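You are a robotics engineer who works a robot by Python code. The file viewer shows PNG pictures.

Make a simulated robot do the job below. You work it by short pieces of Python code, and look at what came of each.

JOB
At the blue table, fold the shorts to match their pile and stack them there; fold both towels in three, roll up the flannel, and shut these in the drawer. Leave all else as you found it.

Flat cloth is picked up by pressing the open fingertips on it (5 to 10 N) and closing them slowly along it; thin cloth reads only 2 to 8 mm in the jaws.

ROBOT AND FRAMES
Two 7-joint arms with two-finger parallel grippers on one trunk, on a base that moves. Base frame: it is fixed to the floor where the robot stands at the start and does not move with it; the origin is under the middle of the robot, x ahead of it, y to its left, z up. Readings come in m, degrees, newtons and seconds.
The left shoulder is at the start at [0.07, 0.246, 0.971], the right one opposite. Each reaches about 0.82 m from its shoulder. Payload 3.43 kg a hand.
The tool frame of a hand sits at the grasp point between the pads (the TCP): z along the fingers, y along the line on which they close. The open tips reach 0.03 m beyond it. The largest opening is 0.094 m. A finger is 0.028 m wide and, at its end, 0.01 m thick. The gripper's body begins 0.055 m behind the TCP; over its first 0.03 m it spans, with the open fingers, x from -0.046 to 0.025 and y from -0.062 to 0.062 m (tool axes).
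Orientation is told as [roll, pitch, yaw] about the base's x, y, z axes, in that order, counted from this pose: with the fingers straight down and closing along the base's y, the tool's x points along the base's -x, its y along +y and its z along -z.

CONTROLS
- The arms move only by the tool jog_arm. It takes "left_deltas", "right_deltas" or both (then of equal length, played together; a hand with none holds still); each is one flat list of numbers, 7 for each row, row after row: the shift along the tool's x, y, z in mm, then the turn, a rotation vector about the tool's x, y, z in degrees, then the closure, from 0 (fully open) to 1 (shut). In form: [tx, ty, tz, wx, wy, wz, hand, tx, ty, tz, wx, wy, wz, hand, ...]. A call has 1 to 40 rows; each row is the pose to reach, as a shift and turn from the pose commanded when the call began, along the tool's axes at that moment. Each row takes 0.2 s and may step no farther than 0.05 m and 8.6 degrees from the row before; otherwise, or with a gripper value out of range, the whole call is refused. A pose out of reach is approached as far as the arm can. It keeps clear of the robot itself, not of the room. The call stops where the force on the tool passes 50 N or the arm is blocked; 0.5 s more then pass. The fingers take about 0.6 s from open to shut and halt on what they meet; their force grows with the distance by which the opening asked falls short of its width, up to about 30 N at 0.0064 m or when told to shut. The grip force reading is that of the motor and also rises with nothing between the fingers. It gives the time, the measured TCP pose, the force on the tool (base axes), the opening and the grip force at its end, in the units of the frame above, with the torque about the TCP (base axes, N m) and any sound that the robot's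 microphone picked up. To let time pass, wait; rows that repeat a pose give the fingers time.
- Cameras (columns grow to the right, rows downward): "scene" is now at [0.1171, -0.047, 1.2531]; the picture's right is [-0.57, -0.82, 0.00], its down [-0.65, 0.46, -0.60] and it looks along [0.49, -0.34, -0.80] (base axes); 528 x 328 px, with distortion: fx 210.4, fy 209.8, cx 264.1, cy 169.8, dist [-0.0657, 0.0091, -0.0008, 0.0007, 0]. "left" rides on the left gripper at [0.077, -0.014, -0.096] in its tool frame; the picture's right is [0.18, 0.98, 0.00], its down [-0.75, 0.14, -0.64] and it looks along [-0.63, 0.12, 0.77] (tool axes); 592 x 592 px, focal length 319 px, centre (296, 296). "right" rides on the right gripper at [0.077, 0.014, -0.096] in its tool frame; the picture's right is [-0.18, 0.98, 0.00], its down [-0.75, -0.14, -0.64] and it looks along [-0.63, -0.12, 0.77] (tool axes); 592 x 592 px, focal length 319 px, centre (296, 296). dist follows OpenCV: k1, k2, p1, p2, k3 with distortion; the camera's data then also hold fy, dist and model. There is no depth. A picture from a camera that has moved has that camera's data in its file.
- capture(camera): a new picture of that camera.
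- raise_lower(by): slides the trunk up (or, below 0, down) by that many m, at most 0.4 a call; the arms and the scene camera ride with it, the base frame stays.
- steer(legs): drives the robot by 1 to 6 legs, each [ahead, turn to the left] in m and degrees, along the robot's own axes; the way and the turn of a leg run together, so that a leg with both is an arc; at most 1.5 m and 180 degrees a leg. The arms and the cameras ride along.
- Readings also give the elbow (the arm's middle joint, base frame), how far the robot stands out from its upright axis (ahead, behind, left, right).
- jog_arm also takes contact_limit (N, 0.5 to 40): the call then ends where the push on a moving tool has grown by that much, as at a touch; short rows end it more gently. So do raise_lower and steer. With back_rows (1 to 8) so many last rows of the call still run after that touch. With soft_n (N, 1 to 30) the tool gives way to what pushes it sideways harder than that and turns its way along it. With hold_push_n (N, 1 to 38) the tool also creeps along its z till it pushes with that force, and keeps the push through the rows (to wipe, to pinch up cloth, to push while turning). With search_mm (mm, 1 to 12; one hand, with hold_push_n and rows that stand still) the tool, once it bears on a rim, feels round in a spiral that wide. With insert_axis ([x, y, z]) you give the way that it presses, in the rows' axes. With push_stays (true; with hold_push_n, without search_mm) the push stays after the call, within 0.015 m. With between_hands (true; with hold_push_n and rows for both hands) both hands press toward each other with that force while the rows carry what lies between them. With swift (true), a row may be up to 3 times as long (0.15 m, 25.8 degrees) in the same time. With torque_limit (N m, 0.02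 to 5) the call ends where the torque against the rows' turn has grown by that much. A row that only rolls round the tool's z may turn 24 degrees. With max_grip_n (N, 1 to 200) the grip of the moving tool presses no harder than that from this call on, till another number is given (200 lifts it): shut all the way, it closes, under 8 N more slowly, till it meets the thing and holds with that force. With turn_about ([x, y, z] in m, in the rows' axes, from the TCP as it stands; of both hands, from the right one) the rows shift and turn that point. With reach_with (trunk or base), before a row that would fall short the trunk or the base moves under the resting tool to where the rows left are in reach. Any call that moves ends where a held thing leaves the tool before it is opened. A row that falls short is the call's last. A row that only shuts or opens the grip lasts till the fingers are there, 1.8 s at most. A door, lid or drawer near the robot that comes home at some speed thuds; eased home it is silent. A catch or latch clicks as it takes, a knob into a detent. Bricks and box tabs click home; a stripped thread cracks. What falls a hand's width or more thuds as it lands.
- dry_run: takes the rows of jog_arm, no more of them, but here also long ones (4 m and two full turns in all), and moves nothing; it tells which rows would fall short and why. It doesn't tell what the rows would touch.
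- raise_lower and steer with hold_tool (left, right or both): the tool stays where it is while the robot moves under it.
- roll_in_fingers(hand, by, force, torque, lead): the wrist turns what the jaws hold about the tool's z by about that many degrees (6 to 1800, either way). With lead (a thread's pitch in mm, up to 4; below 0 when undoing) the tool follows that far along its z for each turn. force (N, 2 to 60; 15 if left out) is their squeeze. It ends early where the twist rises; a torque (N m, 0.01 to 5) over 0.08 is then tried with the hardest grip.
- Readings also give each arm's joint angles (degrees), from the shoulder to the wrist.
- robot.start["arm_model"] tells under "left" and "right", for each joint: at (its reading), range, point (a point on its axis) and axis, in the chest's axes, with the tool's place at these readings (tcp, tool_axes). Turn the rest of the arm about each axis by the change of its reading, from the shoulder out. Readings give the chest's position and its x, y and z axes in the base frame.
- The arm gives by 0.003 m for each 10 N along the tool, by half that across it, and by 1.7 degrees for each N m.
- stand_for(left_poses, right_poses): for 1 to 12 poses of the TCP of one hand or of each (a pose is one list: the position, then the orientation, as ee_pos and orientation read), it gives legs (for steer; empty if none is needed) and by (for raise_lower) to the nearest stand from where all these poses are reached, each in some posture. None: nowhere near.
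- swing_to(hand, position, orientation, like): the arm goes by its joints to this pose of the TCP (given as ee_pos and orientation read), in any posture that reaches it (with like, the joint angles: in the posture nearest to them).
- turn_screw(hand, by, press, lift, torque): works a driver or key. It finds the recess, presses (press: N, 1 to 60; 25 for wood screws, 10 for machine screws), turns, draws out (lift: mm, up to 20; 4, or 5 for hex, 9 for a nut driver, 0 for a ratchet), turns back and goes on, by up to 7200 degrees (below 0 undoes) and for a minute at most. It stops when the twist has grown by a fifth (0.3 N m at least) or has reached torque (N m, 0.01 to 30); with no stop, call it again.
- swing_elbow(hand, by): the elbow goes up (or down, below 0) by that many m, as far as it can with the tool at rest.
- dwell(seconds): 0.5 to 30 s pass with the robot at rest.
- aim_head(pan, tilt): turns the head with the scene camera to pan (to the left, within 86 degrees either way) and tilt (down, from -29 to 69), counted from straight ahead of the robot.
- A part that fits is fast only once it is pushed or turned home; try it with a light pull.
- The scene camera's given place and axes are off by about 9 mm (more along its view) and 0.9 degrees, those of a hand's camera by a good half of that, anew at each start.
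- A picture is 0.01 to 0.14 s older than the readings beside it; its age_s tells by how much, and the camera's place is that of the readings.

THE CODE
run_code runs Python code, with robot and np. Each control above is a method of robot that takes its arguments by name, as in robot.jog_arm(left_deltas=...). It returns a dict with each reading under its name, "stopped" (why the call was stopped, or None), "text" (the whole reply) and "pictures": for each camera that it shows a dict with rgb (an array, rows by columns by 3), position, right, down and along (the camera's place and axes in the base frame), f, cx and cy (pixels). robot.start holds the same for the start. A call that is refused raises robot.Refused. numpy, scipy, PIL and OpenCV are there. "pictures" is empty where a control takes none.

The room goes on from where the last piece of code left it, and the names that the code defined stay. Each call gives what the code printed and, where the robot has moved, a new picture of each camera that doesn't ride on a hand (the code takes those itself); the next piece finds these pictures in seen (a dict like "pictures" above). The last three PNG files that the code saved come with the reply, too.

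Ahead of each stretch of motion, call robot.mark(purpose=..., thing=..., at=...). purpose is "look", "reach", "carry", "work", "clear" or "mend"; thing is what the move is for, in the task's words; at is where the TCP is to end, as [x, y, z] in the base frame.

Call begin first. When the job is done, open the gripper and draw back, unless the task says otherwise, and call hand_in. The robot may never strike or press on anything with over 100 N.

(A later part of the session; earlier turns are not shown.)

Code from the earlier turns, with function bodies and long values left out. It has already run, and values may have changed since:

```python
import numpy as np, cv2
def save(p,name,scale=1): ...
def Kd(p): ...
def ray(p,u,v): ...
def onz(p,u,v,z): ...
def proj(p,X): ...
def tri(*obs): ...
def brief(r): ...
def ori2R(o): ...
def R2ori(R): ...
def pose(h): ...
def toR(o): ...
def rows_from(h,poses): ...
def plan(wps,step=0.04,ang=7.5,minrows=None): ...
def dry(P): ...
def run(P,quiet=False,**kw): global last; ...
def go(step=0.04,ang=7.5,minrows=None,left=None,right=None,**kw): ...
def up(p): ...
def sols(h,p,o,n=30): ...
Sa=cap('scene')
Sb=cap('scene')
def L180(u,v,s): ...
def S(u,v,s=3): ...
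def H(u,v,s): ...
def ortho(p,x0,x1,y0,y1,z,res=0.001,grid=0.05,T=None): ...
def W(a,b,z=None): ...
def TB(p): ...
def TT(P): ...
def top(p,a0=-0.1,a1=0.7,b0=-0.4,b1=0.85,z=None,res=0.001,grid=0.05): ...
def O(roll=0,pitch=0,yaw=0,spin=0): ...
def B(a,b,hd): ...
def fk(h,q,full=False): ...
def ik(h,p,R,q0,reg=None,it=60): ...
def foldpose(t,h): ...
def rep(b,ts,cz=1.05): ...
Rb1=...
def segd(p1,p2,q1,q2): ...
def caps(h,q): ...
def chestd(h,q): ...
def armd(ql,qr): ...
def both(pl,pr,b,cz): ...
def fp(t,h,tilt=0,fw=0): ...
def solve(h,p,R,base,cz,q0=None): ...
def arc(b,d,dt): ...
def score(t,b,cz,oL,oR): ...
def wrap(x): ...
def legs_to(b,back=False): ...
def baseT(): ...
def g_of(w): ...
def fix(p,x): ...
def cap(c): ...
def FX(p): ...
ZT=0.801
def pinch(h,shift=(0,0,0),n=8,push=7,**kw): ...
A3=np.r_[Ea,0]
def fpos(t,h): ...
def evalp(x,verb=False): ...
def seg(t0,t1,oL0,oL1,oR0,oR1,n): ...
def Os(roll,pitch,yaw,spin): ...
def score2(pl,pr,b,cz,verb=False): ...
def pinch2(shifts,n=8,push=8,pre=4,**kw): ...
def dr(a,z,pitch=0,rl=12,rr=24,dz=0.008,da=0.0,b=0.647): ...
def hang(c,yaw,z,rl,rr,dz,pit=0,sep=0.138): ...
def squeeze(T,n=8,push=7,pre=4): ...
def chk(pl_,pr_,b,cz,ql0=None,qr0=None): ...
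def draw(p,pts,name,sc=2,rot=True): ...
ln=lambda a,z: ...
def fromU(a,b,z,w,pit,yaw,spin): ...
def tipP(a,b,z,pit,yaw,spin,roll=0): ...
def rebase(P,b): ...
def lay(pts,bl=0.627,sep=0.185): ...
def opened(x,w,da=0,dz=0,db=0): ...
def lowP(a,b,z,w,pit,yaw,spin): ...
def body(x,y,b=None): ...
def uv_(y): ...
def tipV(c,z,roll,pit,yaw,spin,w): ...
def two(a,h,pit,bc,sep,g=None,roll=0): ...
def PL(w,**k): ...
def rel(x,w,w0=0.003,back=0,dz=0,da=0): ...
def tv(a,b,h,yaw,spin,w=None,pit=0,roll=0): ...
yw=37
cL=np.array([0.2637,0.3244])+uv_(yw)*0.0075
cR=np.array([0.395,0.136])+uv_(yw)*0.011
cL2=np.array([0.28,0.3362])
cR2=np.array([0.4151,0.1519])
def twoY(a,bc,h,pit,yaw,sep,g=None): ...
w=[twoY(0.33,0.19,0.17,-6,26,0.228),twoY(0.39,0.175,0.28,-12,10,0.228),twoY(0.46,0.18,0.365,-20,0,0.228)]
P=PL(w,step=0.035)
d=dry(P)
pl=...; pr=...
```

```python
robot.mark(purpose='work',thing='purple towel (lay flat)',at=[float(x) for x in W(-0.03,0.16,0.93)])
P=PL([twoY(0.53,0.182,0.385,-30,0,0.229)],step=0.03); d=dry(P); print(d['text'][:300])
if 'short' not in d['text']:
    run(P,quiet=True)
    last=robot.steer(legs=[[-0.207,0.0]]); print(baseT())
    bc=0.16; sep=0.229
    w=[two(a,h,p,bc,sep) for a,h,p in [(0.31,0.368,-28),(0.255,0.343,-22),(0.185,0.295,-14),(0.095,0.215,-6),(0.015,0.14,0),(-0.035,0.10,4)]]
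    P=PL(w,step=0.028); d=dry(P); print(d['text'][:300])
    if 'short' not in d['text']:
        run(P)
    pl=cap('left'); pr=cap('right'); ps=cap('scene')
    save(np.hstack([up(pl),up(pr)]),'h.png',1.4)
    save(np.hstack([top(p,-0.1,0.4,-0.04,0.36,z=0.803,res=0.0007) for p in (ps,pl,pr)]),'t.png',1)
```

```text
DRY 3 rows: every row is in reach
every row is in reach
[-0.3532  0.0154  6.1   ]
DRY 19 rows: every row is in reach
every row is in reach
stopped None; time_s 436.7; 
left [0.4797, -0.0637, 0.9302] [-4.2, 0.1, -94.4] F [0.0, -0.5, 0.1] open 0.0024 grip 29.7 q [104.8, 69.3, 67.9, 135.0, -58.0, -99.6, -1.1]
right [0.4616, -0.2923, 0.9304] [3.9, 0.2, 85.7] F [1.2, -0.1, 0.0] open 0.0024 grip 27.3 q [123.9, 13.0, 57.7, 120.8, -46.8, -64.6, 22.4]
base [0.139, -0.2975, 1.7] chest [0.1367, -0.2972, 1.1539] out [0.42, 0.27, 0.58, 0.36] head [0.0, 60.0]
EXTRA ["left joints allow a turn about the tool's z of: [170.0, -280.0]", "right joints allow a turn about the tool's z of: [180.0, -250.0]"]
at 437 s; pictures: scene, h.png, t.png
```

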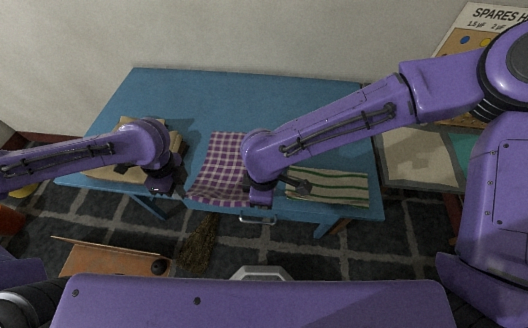

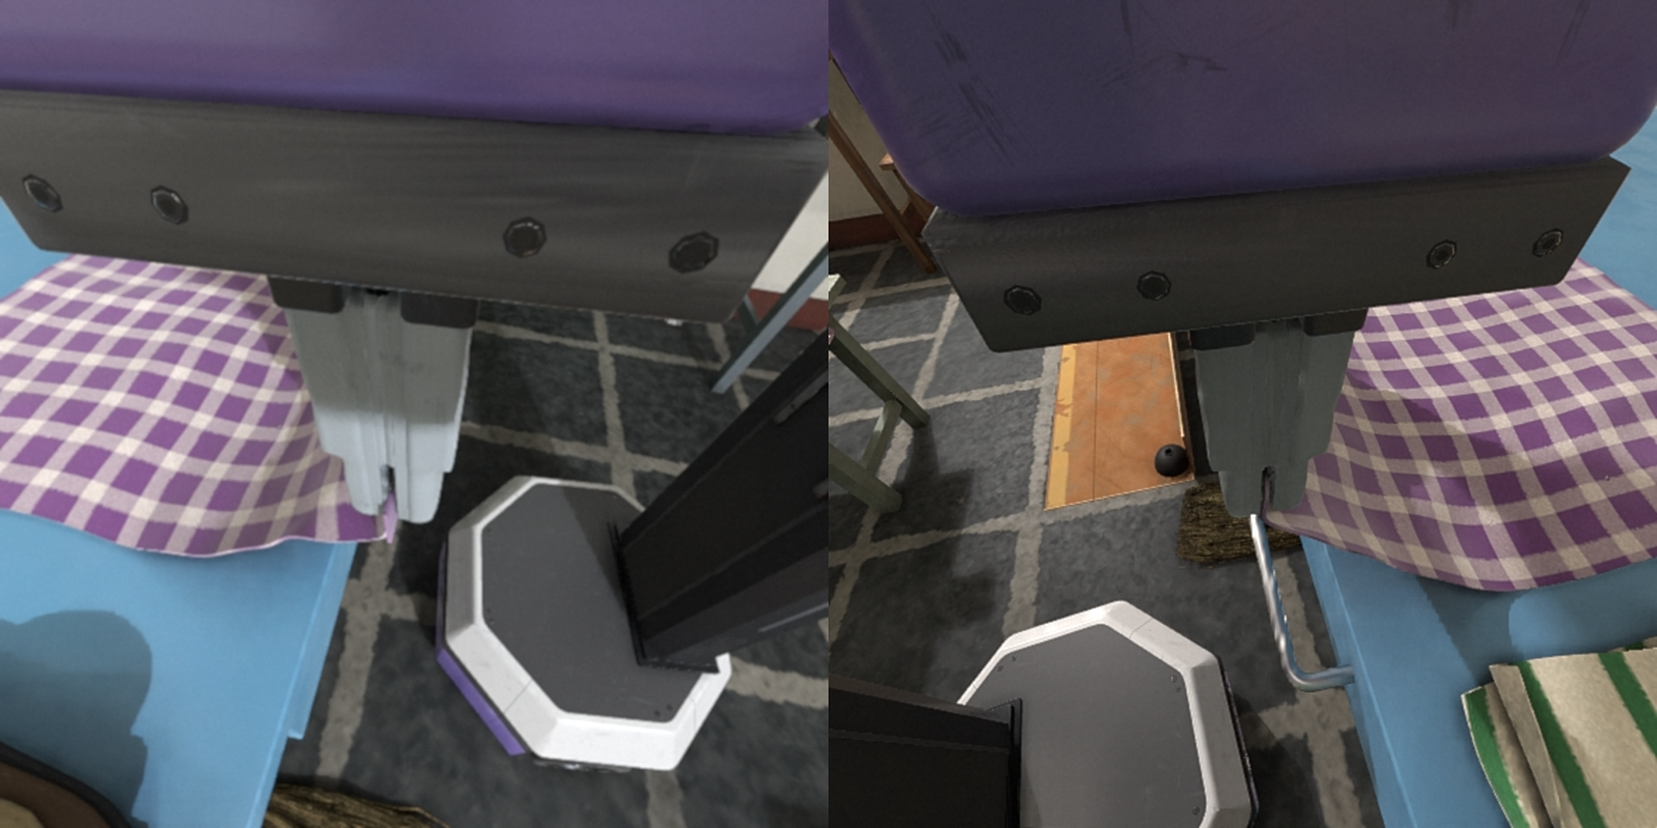

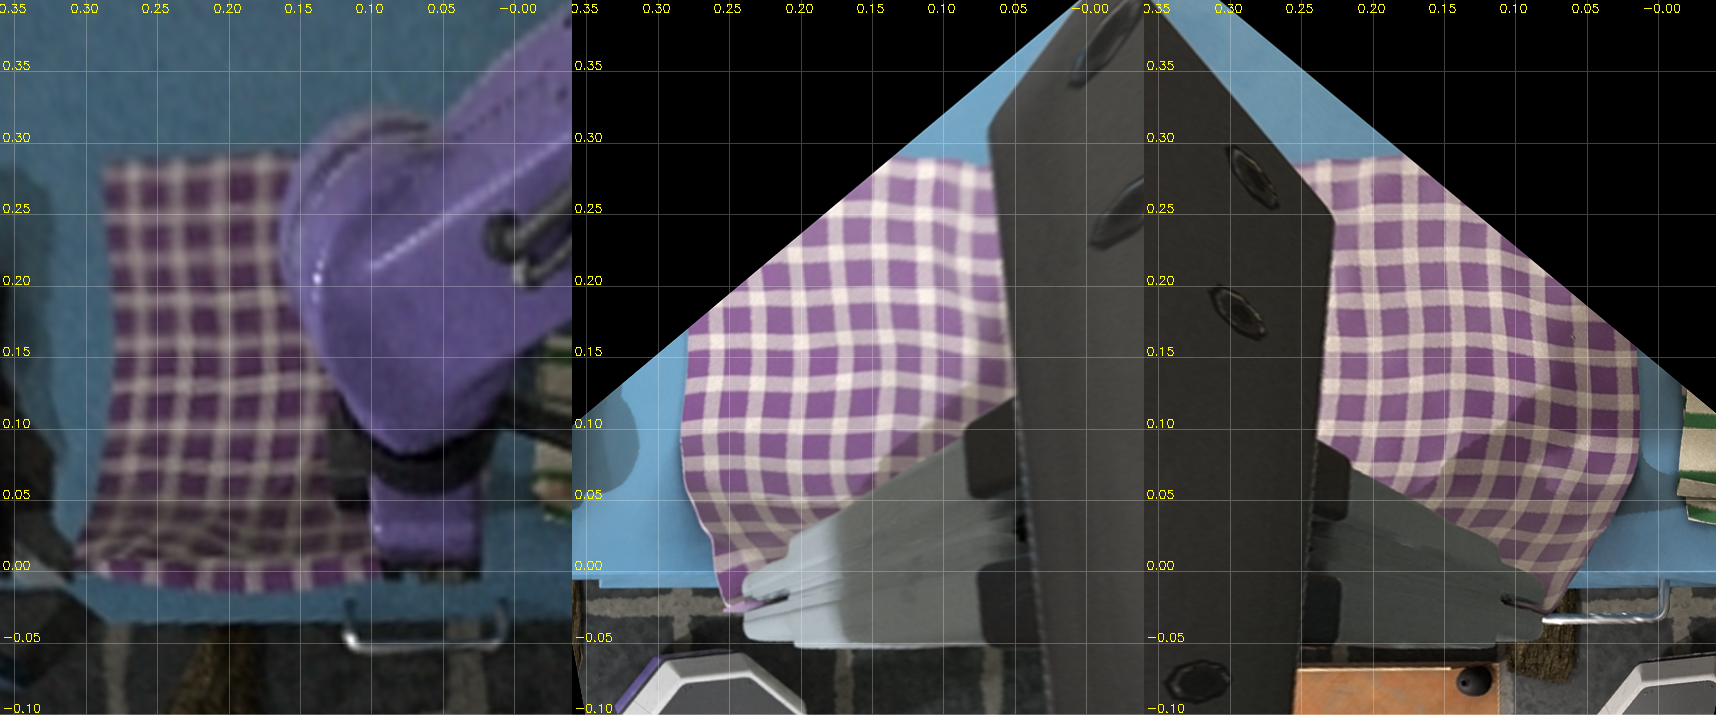

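```python
robot.mark(purpose='work',thing='purple towel (first fold)',at=[float(x) for x in W(0.13,0.153,0.835)])
bc=0.153
w=[two(a,h,p,b_,sep) for a,h,p,b_ in [(-0.005,0.099,10,0.158),(0.028,0.091,16,0.155),(0.067,0.07,24,bc),(0.096,0.04,32,bc),(0.108,0.014,36,bc)]]
x=w[-1]
w2=[(rel(x[0],0.03),rel(x[1],0.03)),two(0.108,0.012,15,bc,sep,g_of(0.032)),two(0.12,0.007,2,bc,sep),two(0.165,0.007,0,bc,sep),two(0.215,0.045,2,0.15,0.234,g_of(0.044))]
d=dry(PL(w+w2,step=0.02,ang=7)); print(d['text'][:300])
if 'short' not in d['text']:
    run(PL(w,step=0.02,ang=6),quiet=True)
    robot.mark(purpose='reach',thing='purple towel (far corners)',at=[float(x) for x in W(0.275,0.15,0.835)])
    run(PL(w2,step=[0.01,0.015,0.015,0.016,0.03],ang=8,minrows=[3,2,2,2,2]))
    pl=cap('left'); pr=cap('right'); ps=cap('scene')
    save(np.hstack([up(pl),up(pr)]),'h.png',1.4)
    save(np.hstack([top(p,-0.1,0.4,-0.04,0.36,z=0.804,res=0.0007) for p in (ps,pl,pr)]),'t.png',1)
```

```text
DRY 25 rows: every row is in reach
every row is in reach
stopped None; time_s 443.1; 
left [0.7262, -0.0907, 0.8758] [-2.1, -0.1, -94.6] F [-0.9, 0.4, -0.6] open 0.0435 grip 0.0 q [90.3, 31.1, 74.5, 71.2, -55.9, -92.3, -29.7]
right [0.7082, -0.3236, 0.8756] [2.1, 0.1, 85.6] F [0.2, 0.0, 0.1] open 0.0435 grip 0.0 q [101.8, 7.8, 54.5, 67.1, -39.9, -78.2, -13.0]
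base [0.139, -0.2975, 1.7] chest [0.1367, -0.297, 1.1531] out [0.66, 0.27, 0.45, 0.34] head [0.0, 60.0]
EXTRA ["left joints allow a turn about the tool's z of: [150.0, -260.0]", "right joints allow a turn about the tool's z of: [220.0, -170.0]"]
at 443 s; pictures: scene, h.png, t.png
```

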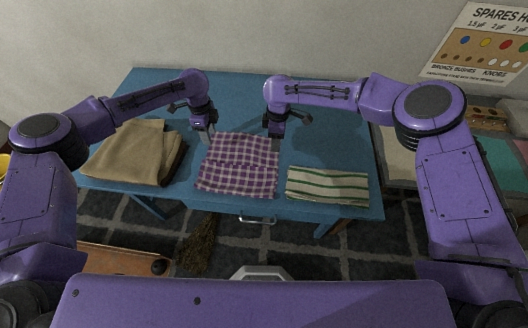

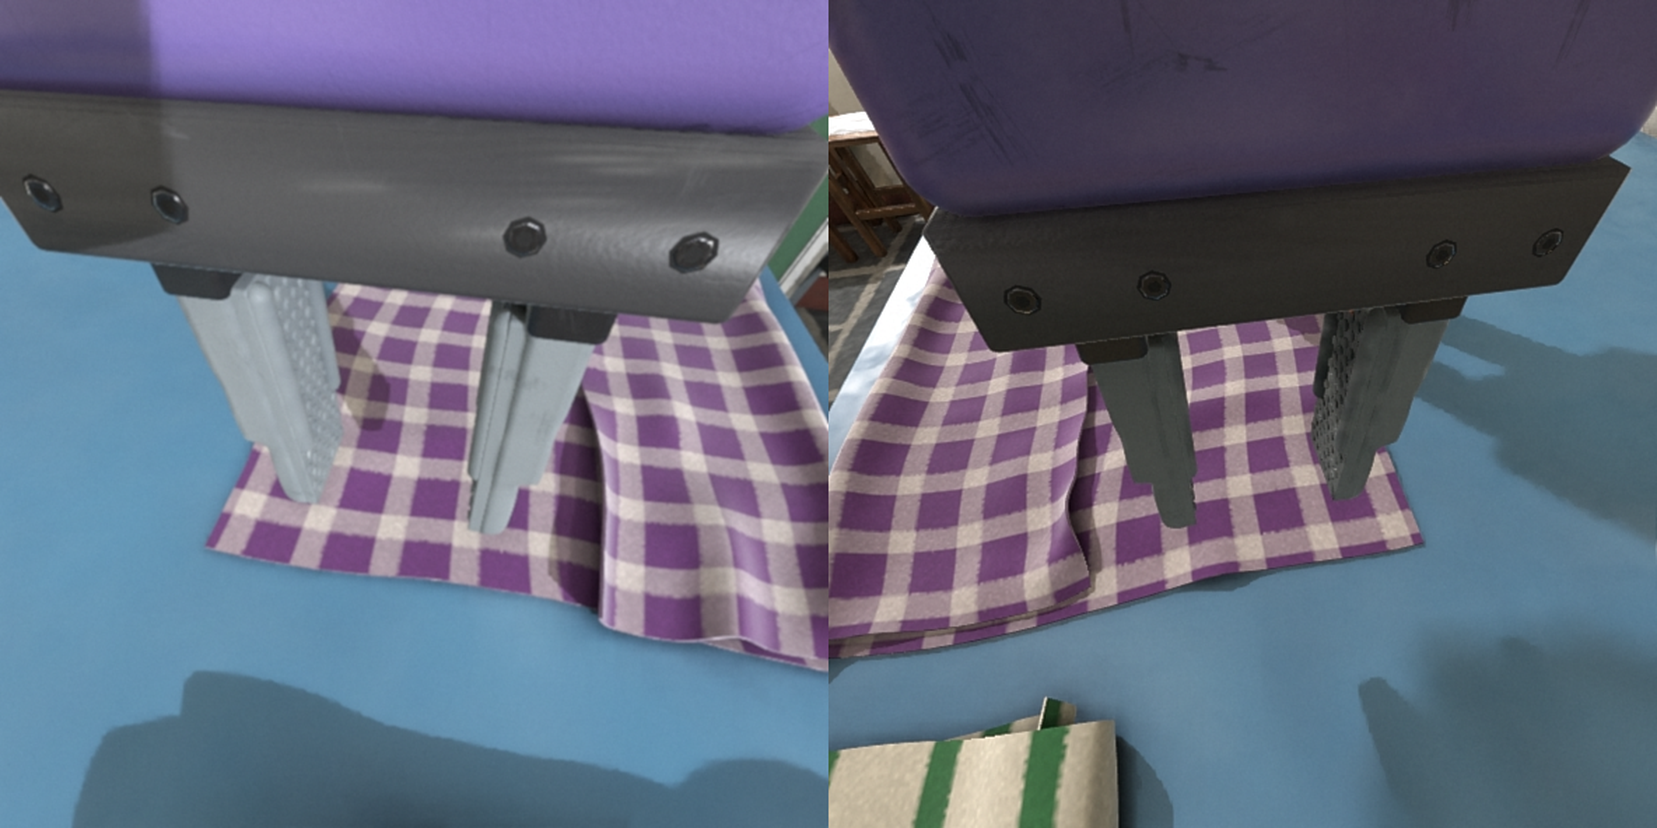

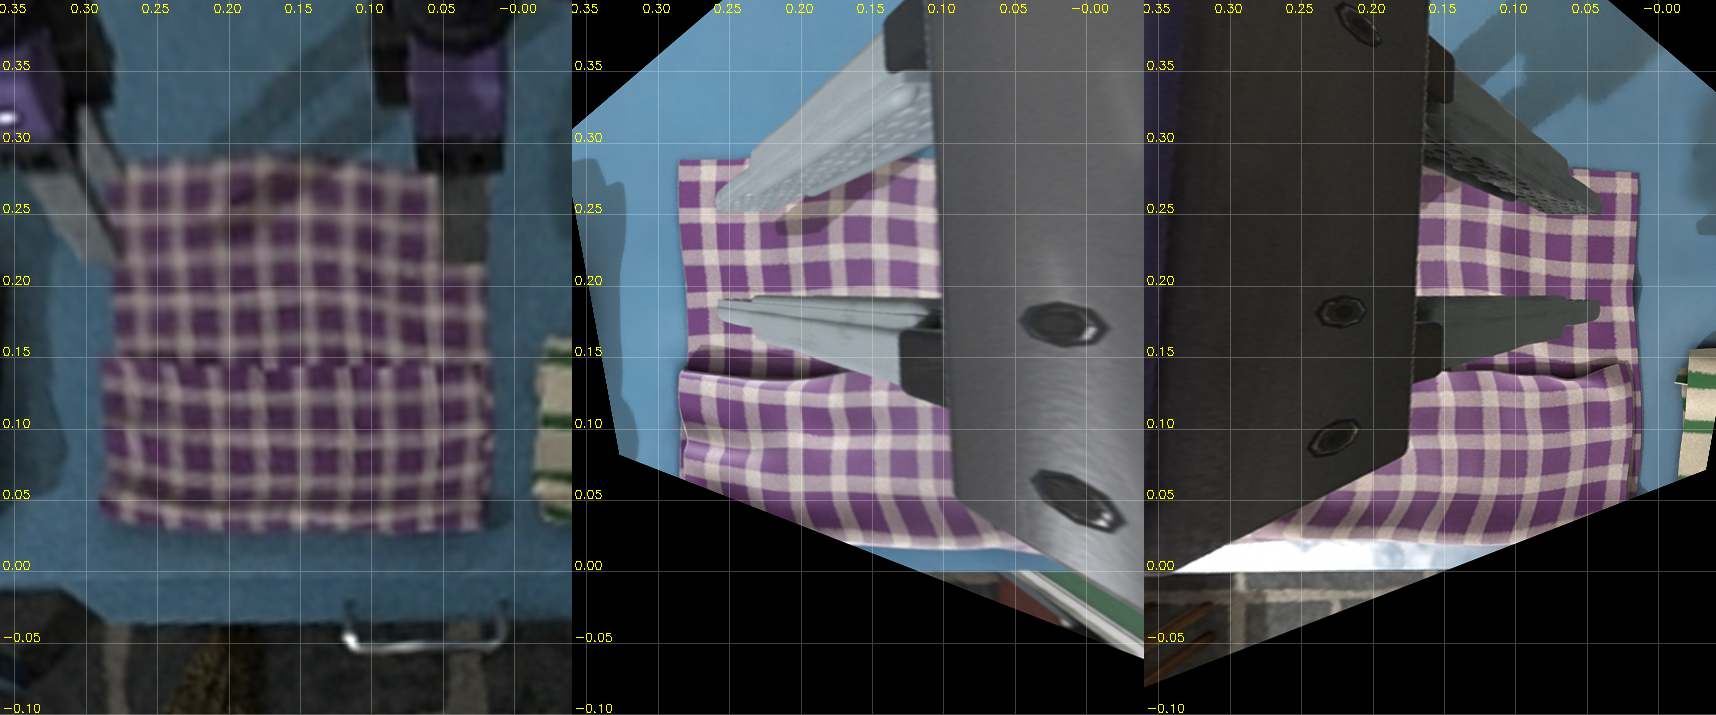

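```python
def twoD(a,h,pit,bc,sep,da,g=None):
    l,r_=two(a,h,pit,bc,sep,g); return (l[0]+A3*da,l[1],g),(r_[0]-A3*da,r_[1],g)
bc=0.149; sep=0.238
w=[twoD(0.262,0.03,3,bc,sep,0.004,g_of(0.044)),twoD(0.273,0.016,3,bc,sep,0.004),twoD(0.273,0.004,3,bc,sep,0.004)]
P=PL(w,step=[0.03,0.015,0.008]); d=dry(P); print(d['text'][:300])
if 'short' not in d['text']:
    r=run(P,quiet=True); print(r['left_contact_force'],r['right_contact_force'])
    r=squeeze({'left':(W(0.277-0.017,bc+sep/2,0.83),None),'right':(W(0.269-0.017,bc-sep/2,0.83),None)},n=7,push=6,pre=3)
    if max(r['left_opening'],r['right_opening'])<0.004 and min(r['left_opening'],r['right_opening'])>0.0015:
        robot.mark(purpose='work',thing='purple towel (second fold)',at=[float(x) for x in W(0.045,bc,0.845)])
        for pf in (-34,-30,-26,-22):
            wf=[twoD(a,h,p,bc,0.235,da,1.0) for a,h,p,da in [(0.251,0.015,3,0.004),(0.232,0.055,0,0.004),(0.188,0.087,-8,0.003),(0.142,0.089,pf*0.5,0.001),(0.10,0.071,pf*0.75,0),(0.073,0.043,pf*0.92,-0.001),(0.059,0.019,pf,-0.002)]]
            x=wf[-1]
            w2=[(rel(x[0],0.028),rel(x[1],0.028)),two(0.05,0.022,-12,bc,0.235,g_of(0.03)),two(0.03,0.017,0,bc,0.235),two(0.0,0.014,3,bc,0.235),two(0.0,0.07,0,bc,0.235)]
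            d=dry(PL(wf+w2,step=0.022,ang=7)); print(pf,d['text'][:100])
            if 'short' not in d['text']: break
        if 'short' not in d['text']:
            run(PL(wf,step=0.022,ang=7))
    pl=cap('left'); pr=cap('right'); ps=cap('scene')
    save(np.hstack([up(pl),up(pr)]),'h.png',1.4)
    save(np.hstack([top(p,-0.1,0.4,-0.04,0.36,z=0.81,res=0.0007) for p in (ps,pl,pr)]),'t.png',1)
```

```text
DRY 6 rows: every row is in reach
every row is in reach
[-0.5, -0.3, 0.1] [0.1, -0.4, -0.2]
squeeze None [('left', array([0.26  , 0.2681, 0.8319]), 0.0024, 29.5), ('right', array([0.2516, 0.0299, 0.8317]), 0.0024, 29.8)]
DRY 29 rows: every row is in reach
-34 every row is in reach
stopped None; time_s 451.2; 
left [0.5501, -0.0778, 0.8444] [33.5, 0.2, -94.5] F [-0.5, 4.0, 0.8] open 0.0024 grip 29.7 q [87.1, 68.3, 60.6, 136.6, -131.4, -71.2, 12.3]
right [0.5368, -0.3111, 0.8433] [-33.7, -0.1, 85.5] F [-0.2, -0.9, 1.4] open 0.0024 grip 30.0 q [125.1, -10.6, 39.6, 122.0, -102.3, -58.3, 72.8]
base [0.139, -0.2975, 1.7] chest [0.137, -0.2972, 1.1535] out [0.45, 0.27, 0.58, 0.31] head [0.0, 60.0]
EXTRA ["left joints allow a turn about the tool's z of: [260.0, -170.0]", "right joints allow a turn about the tool's z of: [100.0, -70.0]"]
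at 451 s; pictures: scene, h.png, t.png
```

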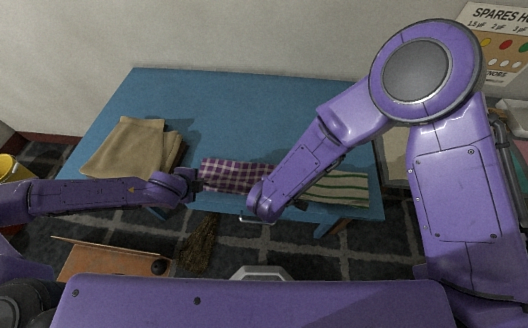

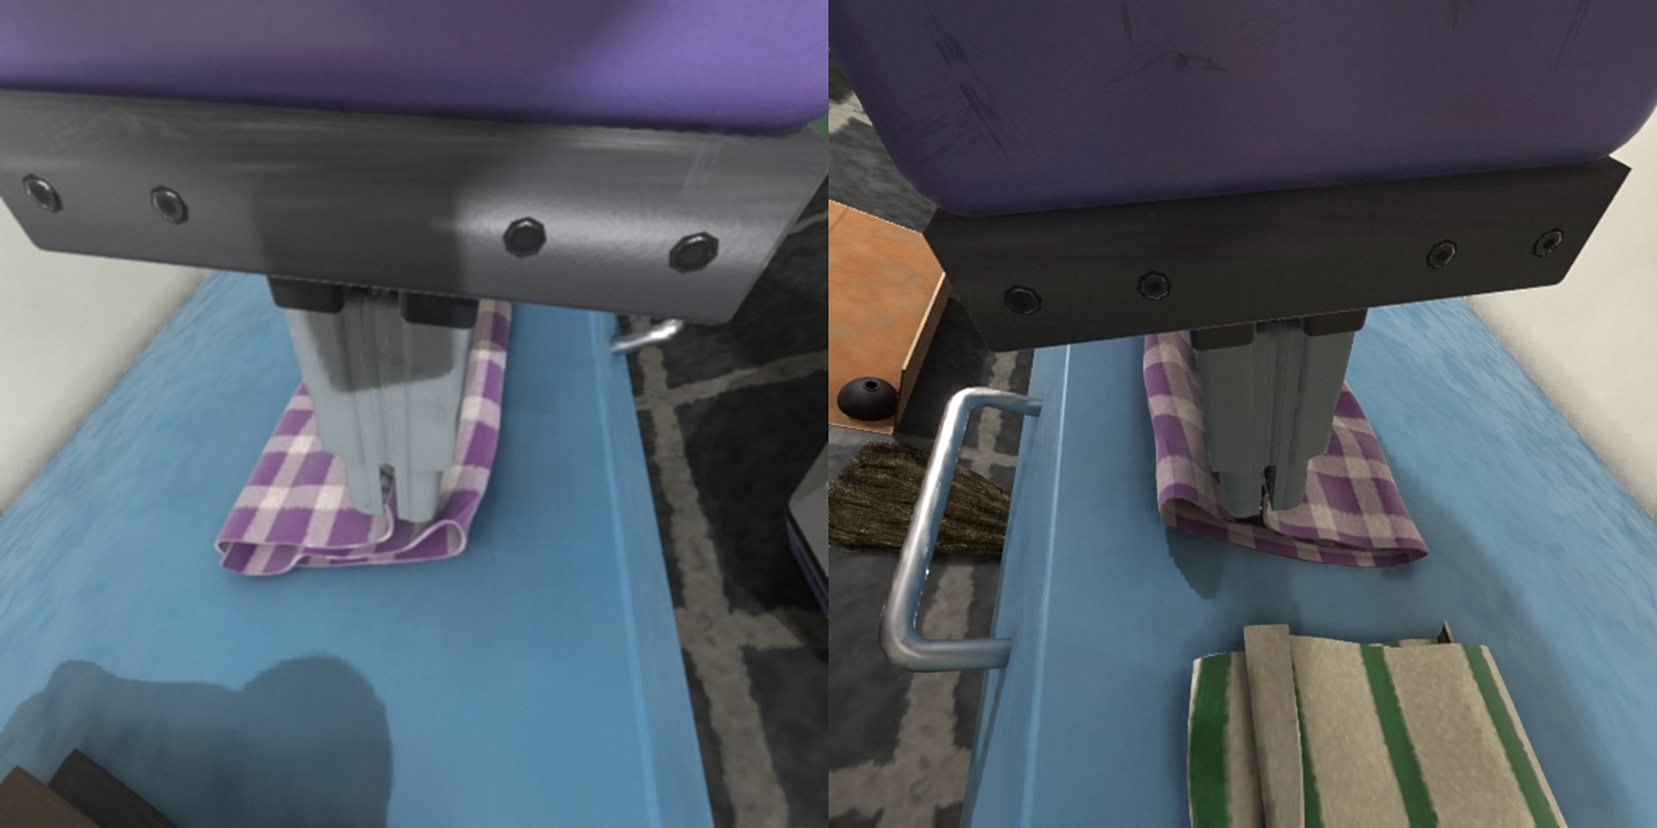

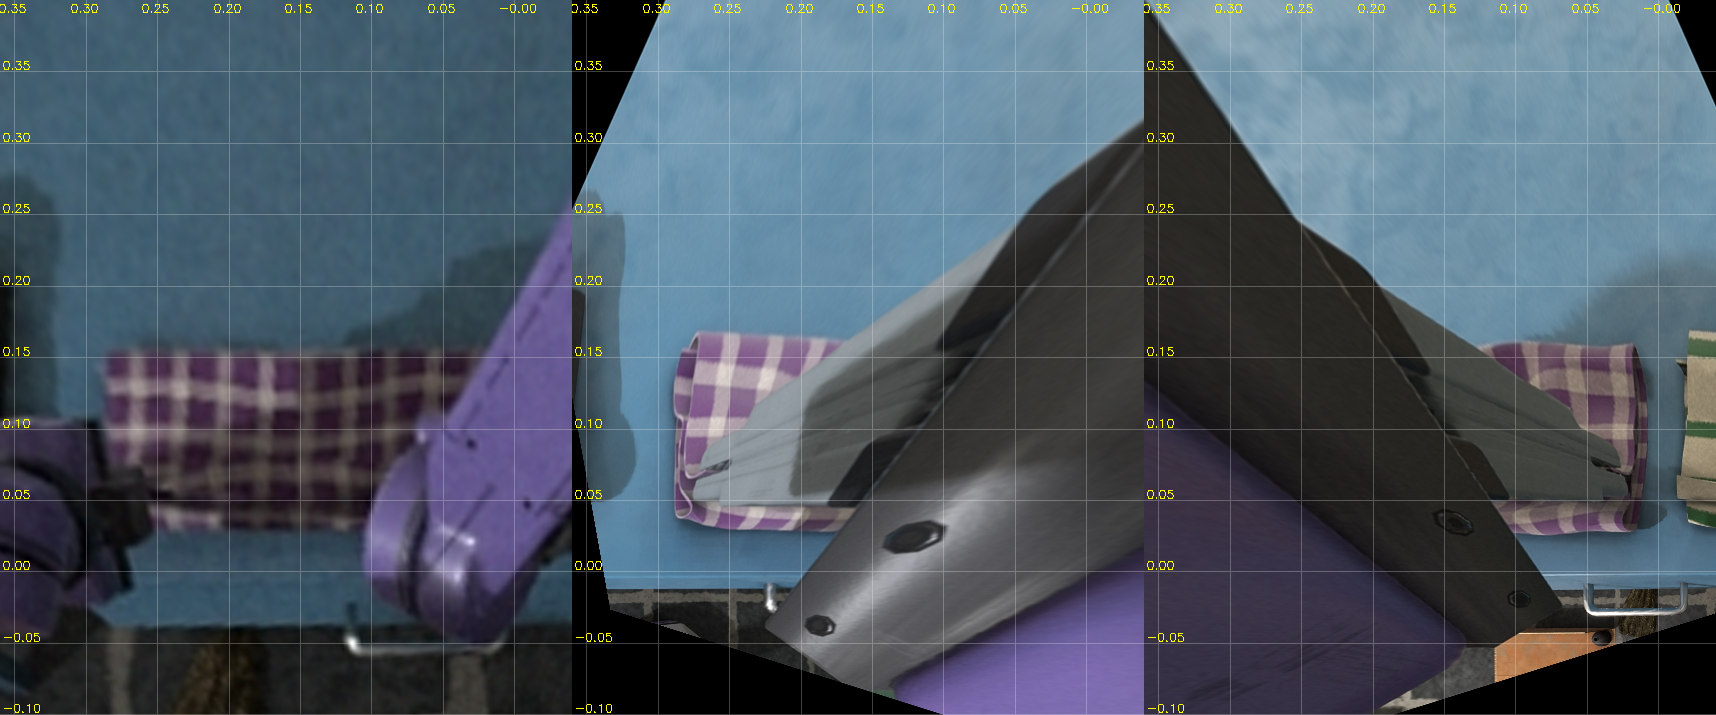

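```python
plH,prH,psH=pl,pr,ps
robot.mark(purpose='clear',thing='purple towel',at=[float(x) for x in W(0.0,bc,0.90)])
P=PL(w2,step=[0.01,0.015,0.015,0.015,0.03],ang=8,minrows=[2,2,2,2,2]); d=dry(P); print(d['text'][:300])
if 'short' not in d['text']:
    run(P)
    pl=cap('left'); pr=cap('right'); ps=cap('scene')
    save(np.hstack([up(pl),up(pr)]),'h.png',1.4)
    save(np.hstack([top(p,-1.5,0.2,-0.8,0.9,z=0.0,res=0.0025,grid=0.1) for p in (pl,pr)]),'f.png',1.2)
    save(top(ps,-0.1,0.3,-0.35,0.36,z=0.81,res=0.0007),'t.png',1.4)
```

```text
DRY 11 rows: every row is in reach
every row is in reach
stopped None; time_s 454.1; 
left [0.51, -0.0734, 0.9004] [-0.1, 0.0, -94.4] F [-0.4, -0.2, -0.7] open 0.0286 grip 0.1 q [101.9, 64.3, 65.4, 130.4, -68.1, -90.9, -3.6]
right [0.4916, -0.3087, 0.9015] [0.0, 0.2, 85.3] F [1.1, -0.1, -0.1] open 0.0286 grip 0.1 q [125.1, 10.8, 50.2, 119.5, -53.3, -56.9, 19.3]
base [0.139, -0.2975, 1.7] chest [0.1368, -0.2969, 1.1543] out [0.44, 0.27, 0.57, 0.35] head [0.0, 60.0]
EXTRA ["left joints allow a turn about the tool's z of: [170.0, -180.0]", "right joints allow a turn about the tool's z of: [150.0, -210.0]"]
at 454 s; pictures: scene, h.png, f.png, t.png
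```

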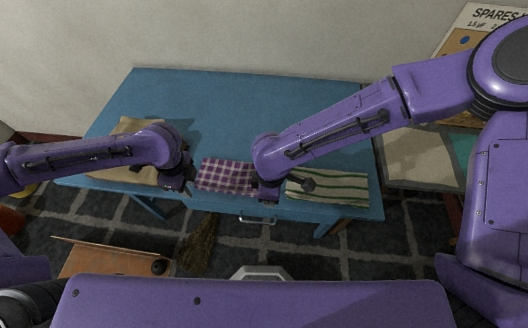

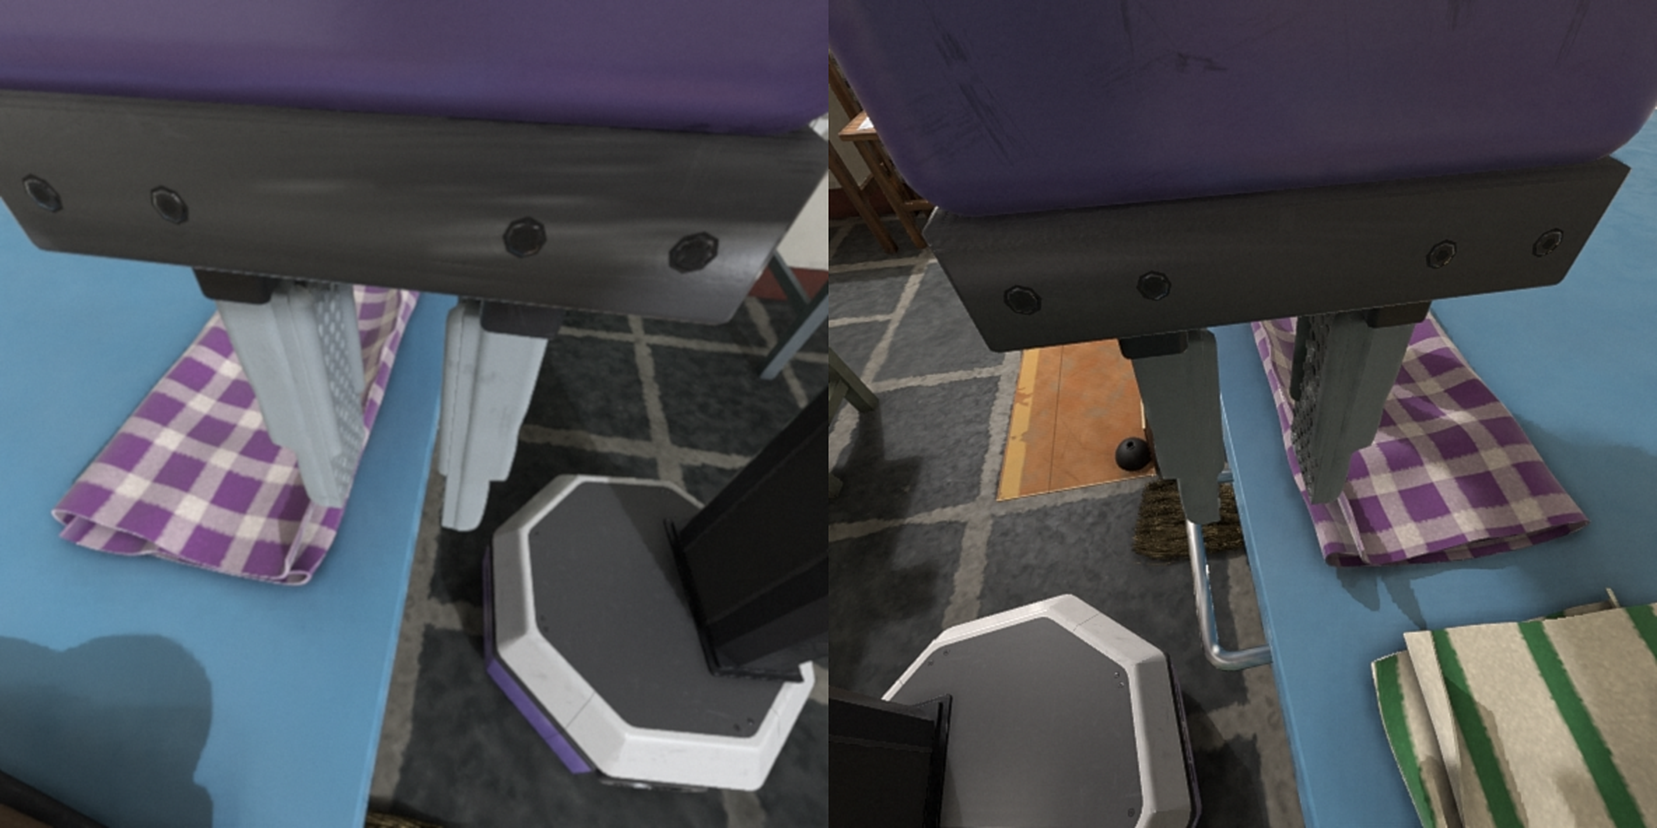

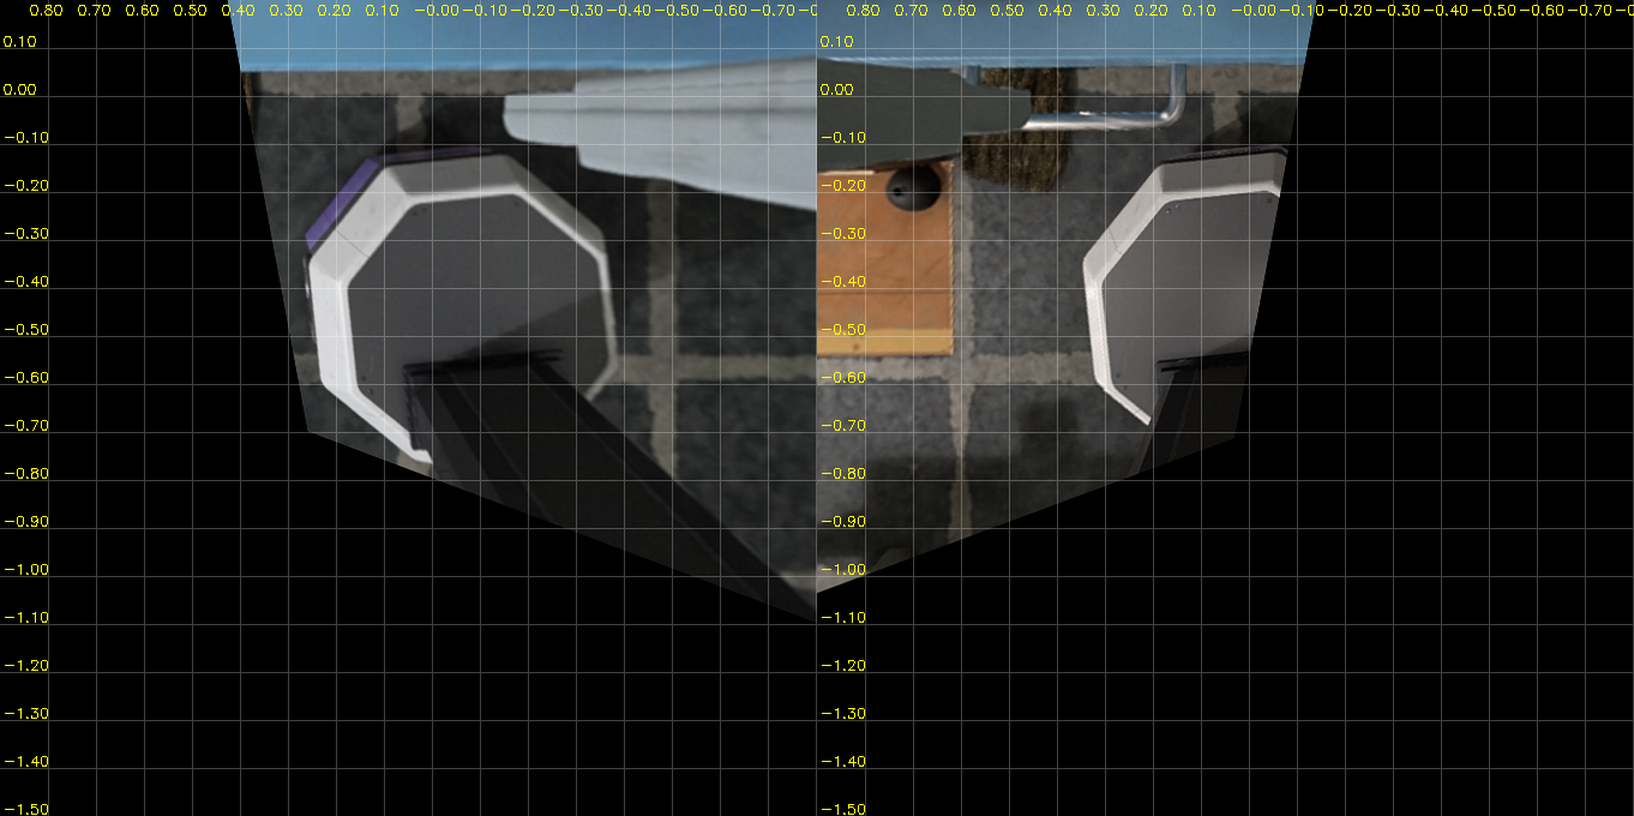

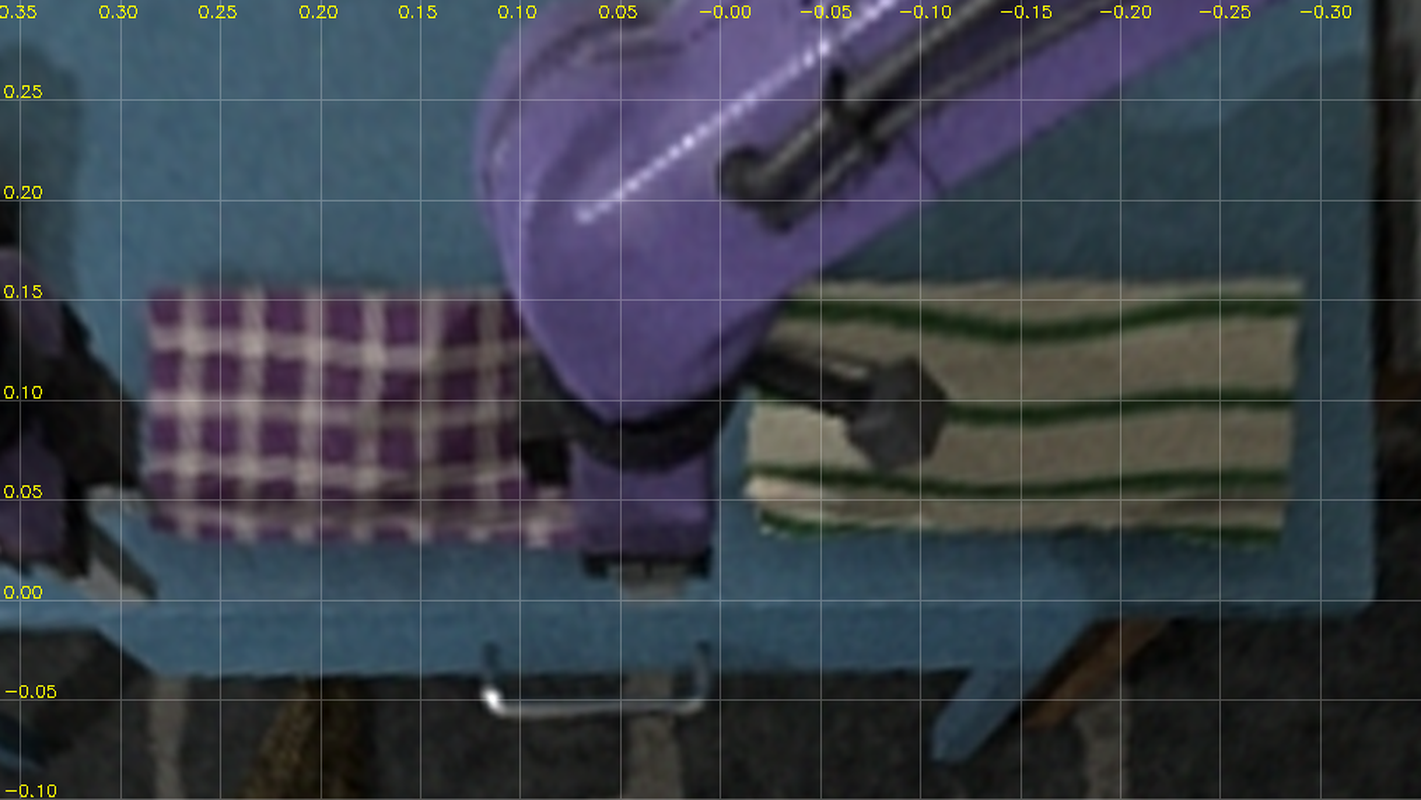

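```python
obs=[(prH,*H(900-829,645,1.4)),(pr,*H(1218-829,655,1.4)),(ps,*S(276,223.3,1))]
X,e=tri(*obs); print('handle right bend',TB(X),e)
X,e=tri(*obs[:2]); print('handle right bend',TB(X),e)
X,e=tri((prH,*H(963-829,400,1.4)),(plH,*H(680,325,1.4))); print('left bend?',TB(X),e)
ln=lambda a,z:[W(a,b,z) for b in np.arange(0.0,0.125,0.01)]
pts=[(ln(-0.03,0.71),(255,0,0)),(ln(0.008,0.71),(255,255,0)),(ln(0.008,0.65),(0,255,0))]
save(np.hstack([draw(prH,pts,'',1.4),draw(pr,pts,'',1.4)]),'h.png')
save(np.hstack([top(p,-2.0,0.2,-1.3,1.5,z=0.0,res=0.004,grid=0.2) for p in (Sa,Sb)]),'f.png',1.2)
```

```text
handle right bend [-0.0263  0.0058  0.7366] [0.0004976217635699891, 0.0032427096692998103, 0.003716488966620036]
handle right bend [-0.0254  0.0153  0.7055] [0.0003706487407595321, 0.0003706487407594661]
left bend? [-0.0295  0.121   0.7237] [0.0008807487683036739, 0.0008807487683037845]
at 454 s; pictures: h.png, f.png
```

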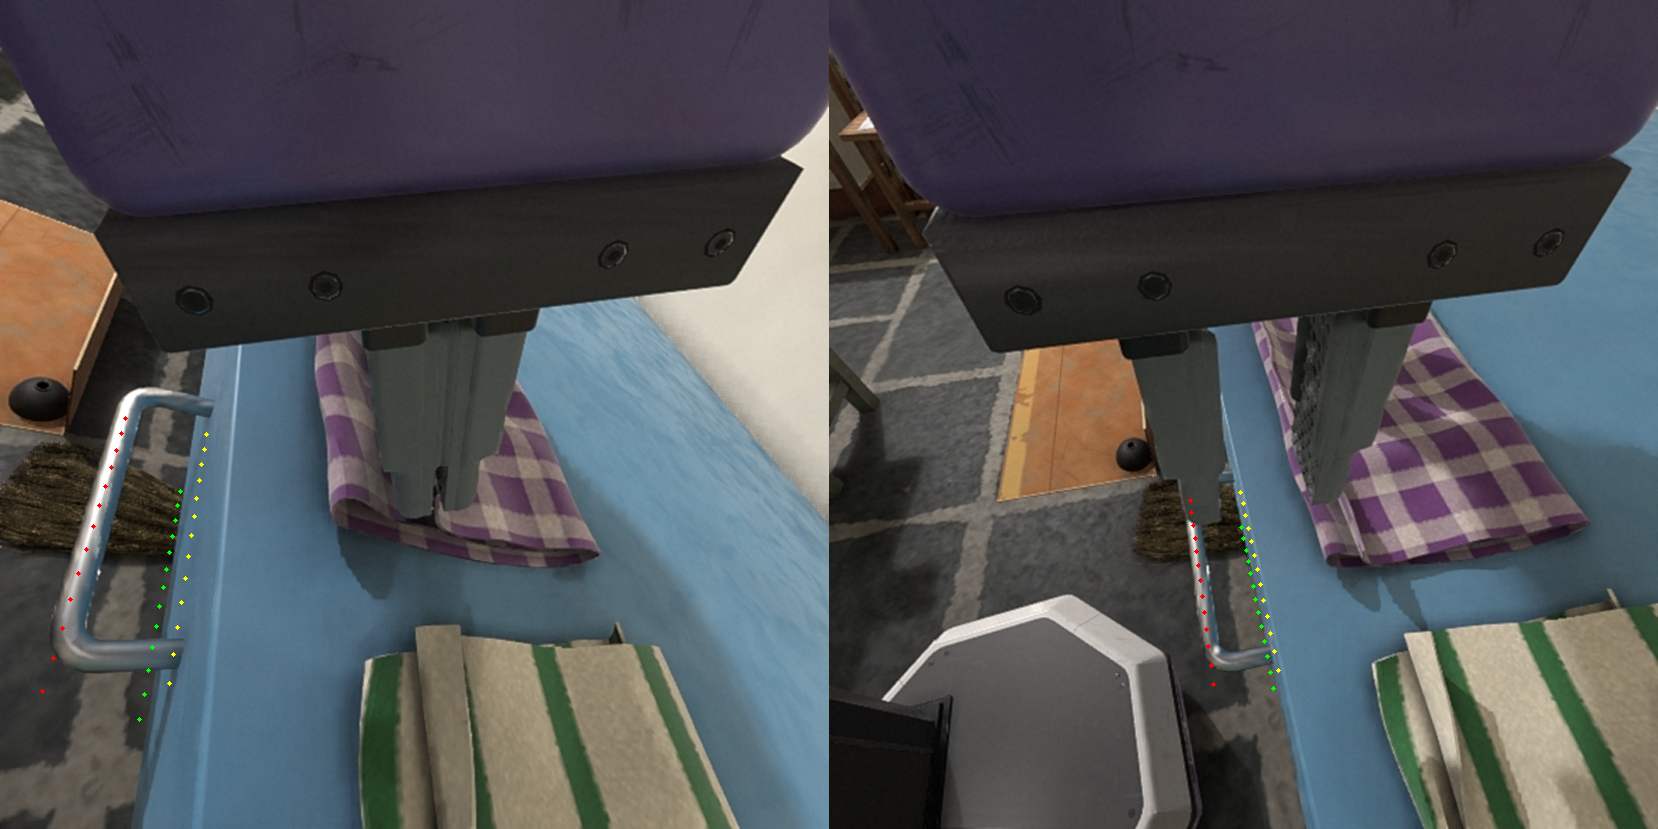

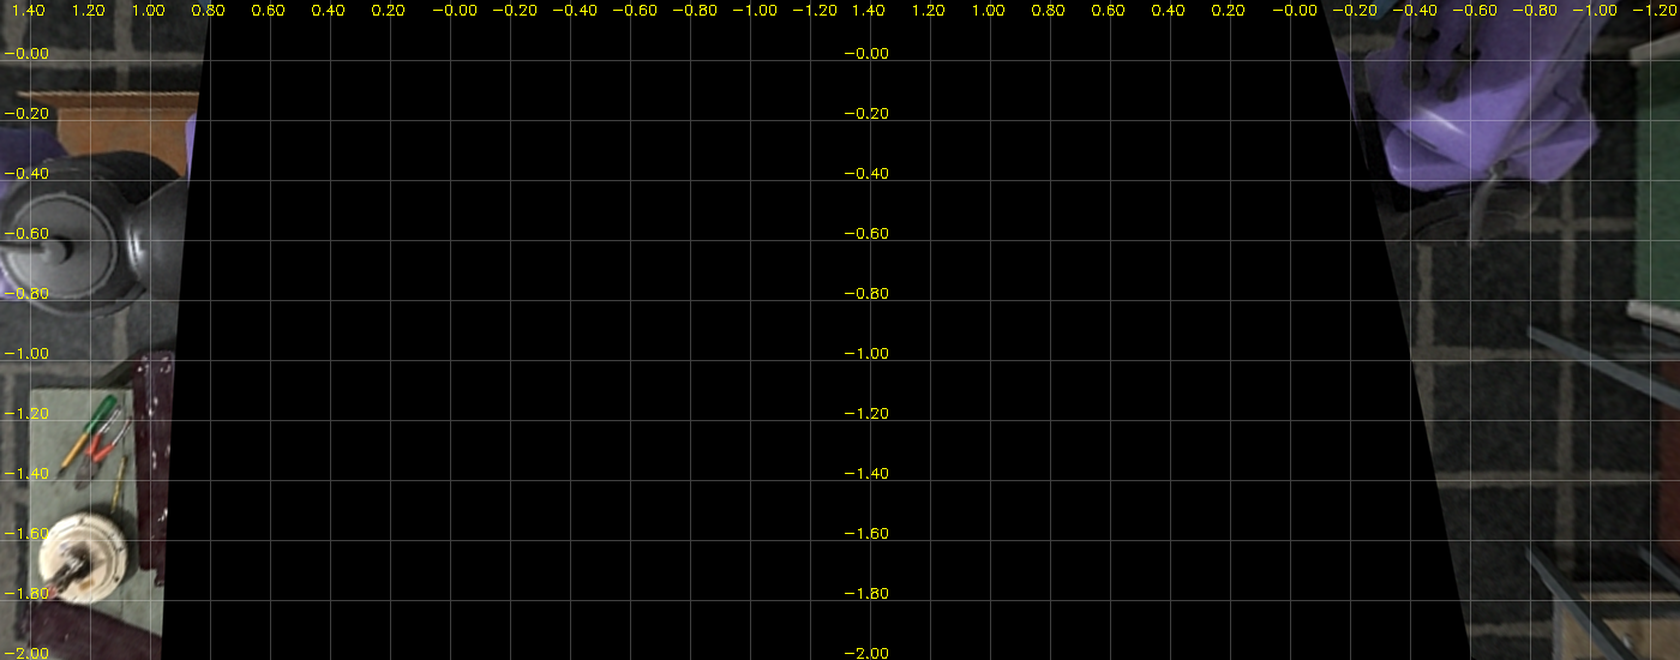

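```python
print(TB(onz(pr,*H(872-829,405,1.4),0.0)),TB(onz(pr,*H(836-829,492,1.4),0.0)))
save(np.hstack([up(pr)[150:450,0:150],up(Rb1)[150:450,0:300]]),'h.png',3)
save(Sa,'s.png',3)
```

```text
[-0.9618  1.0311  0.    ] [-0.9509  0.7245  0.    ]
at 454 s; pictures: h.png, s.png
```

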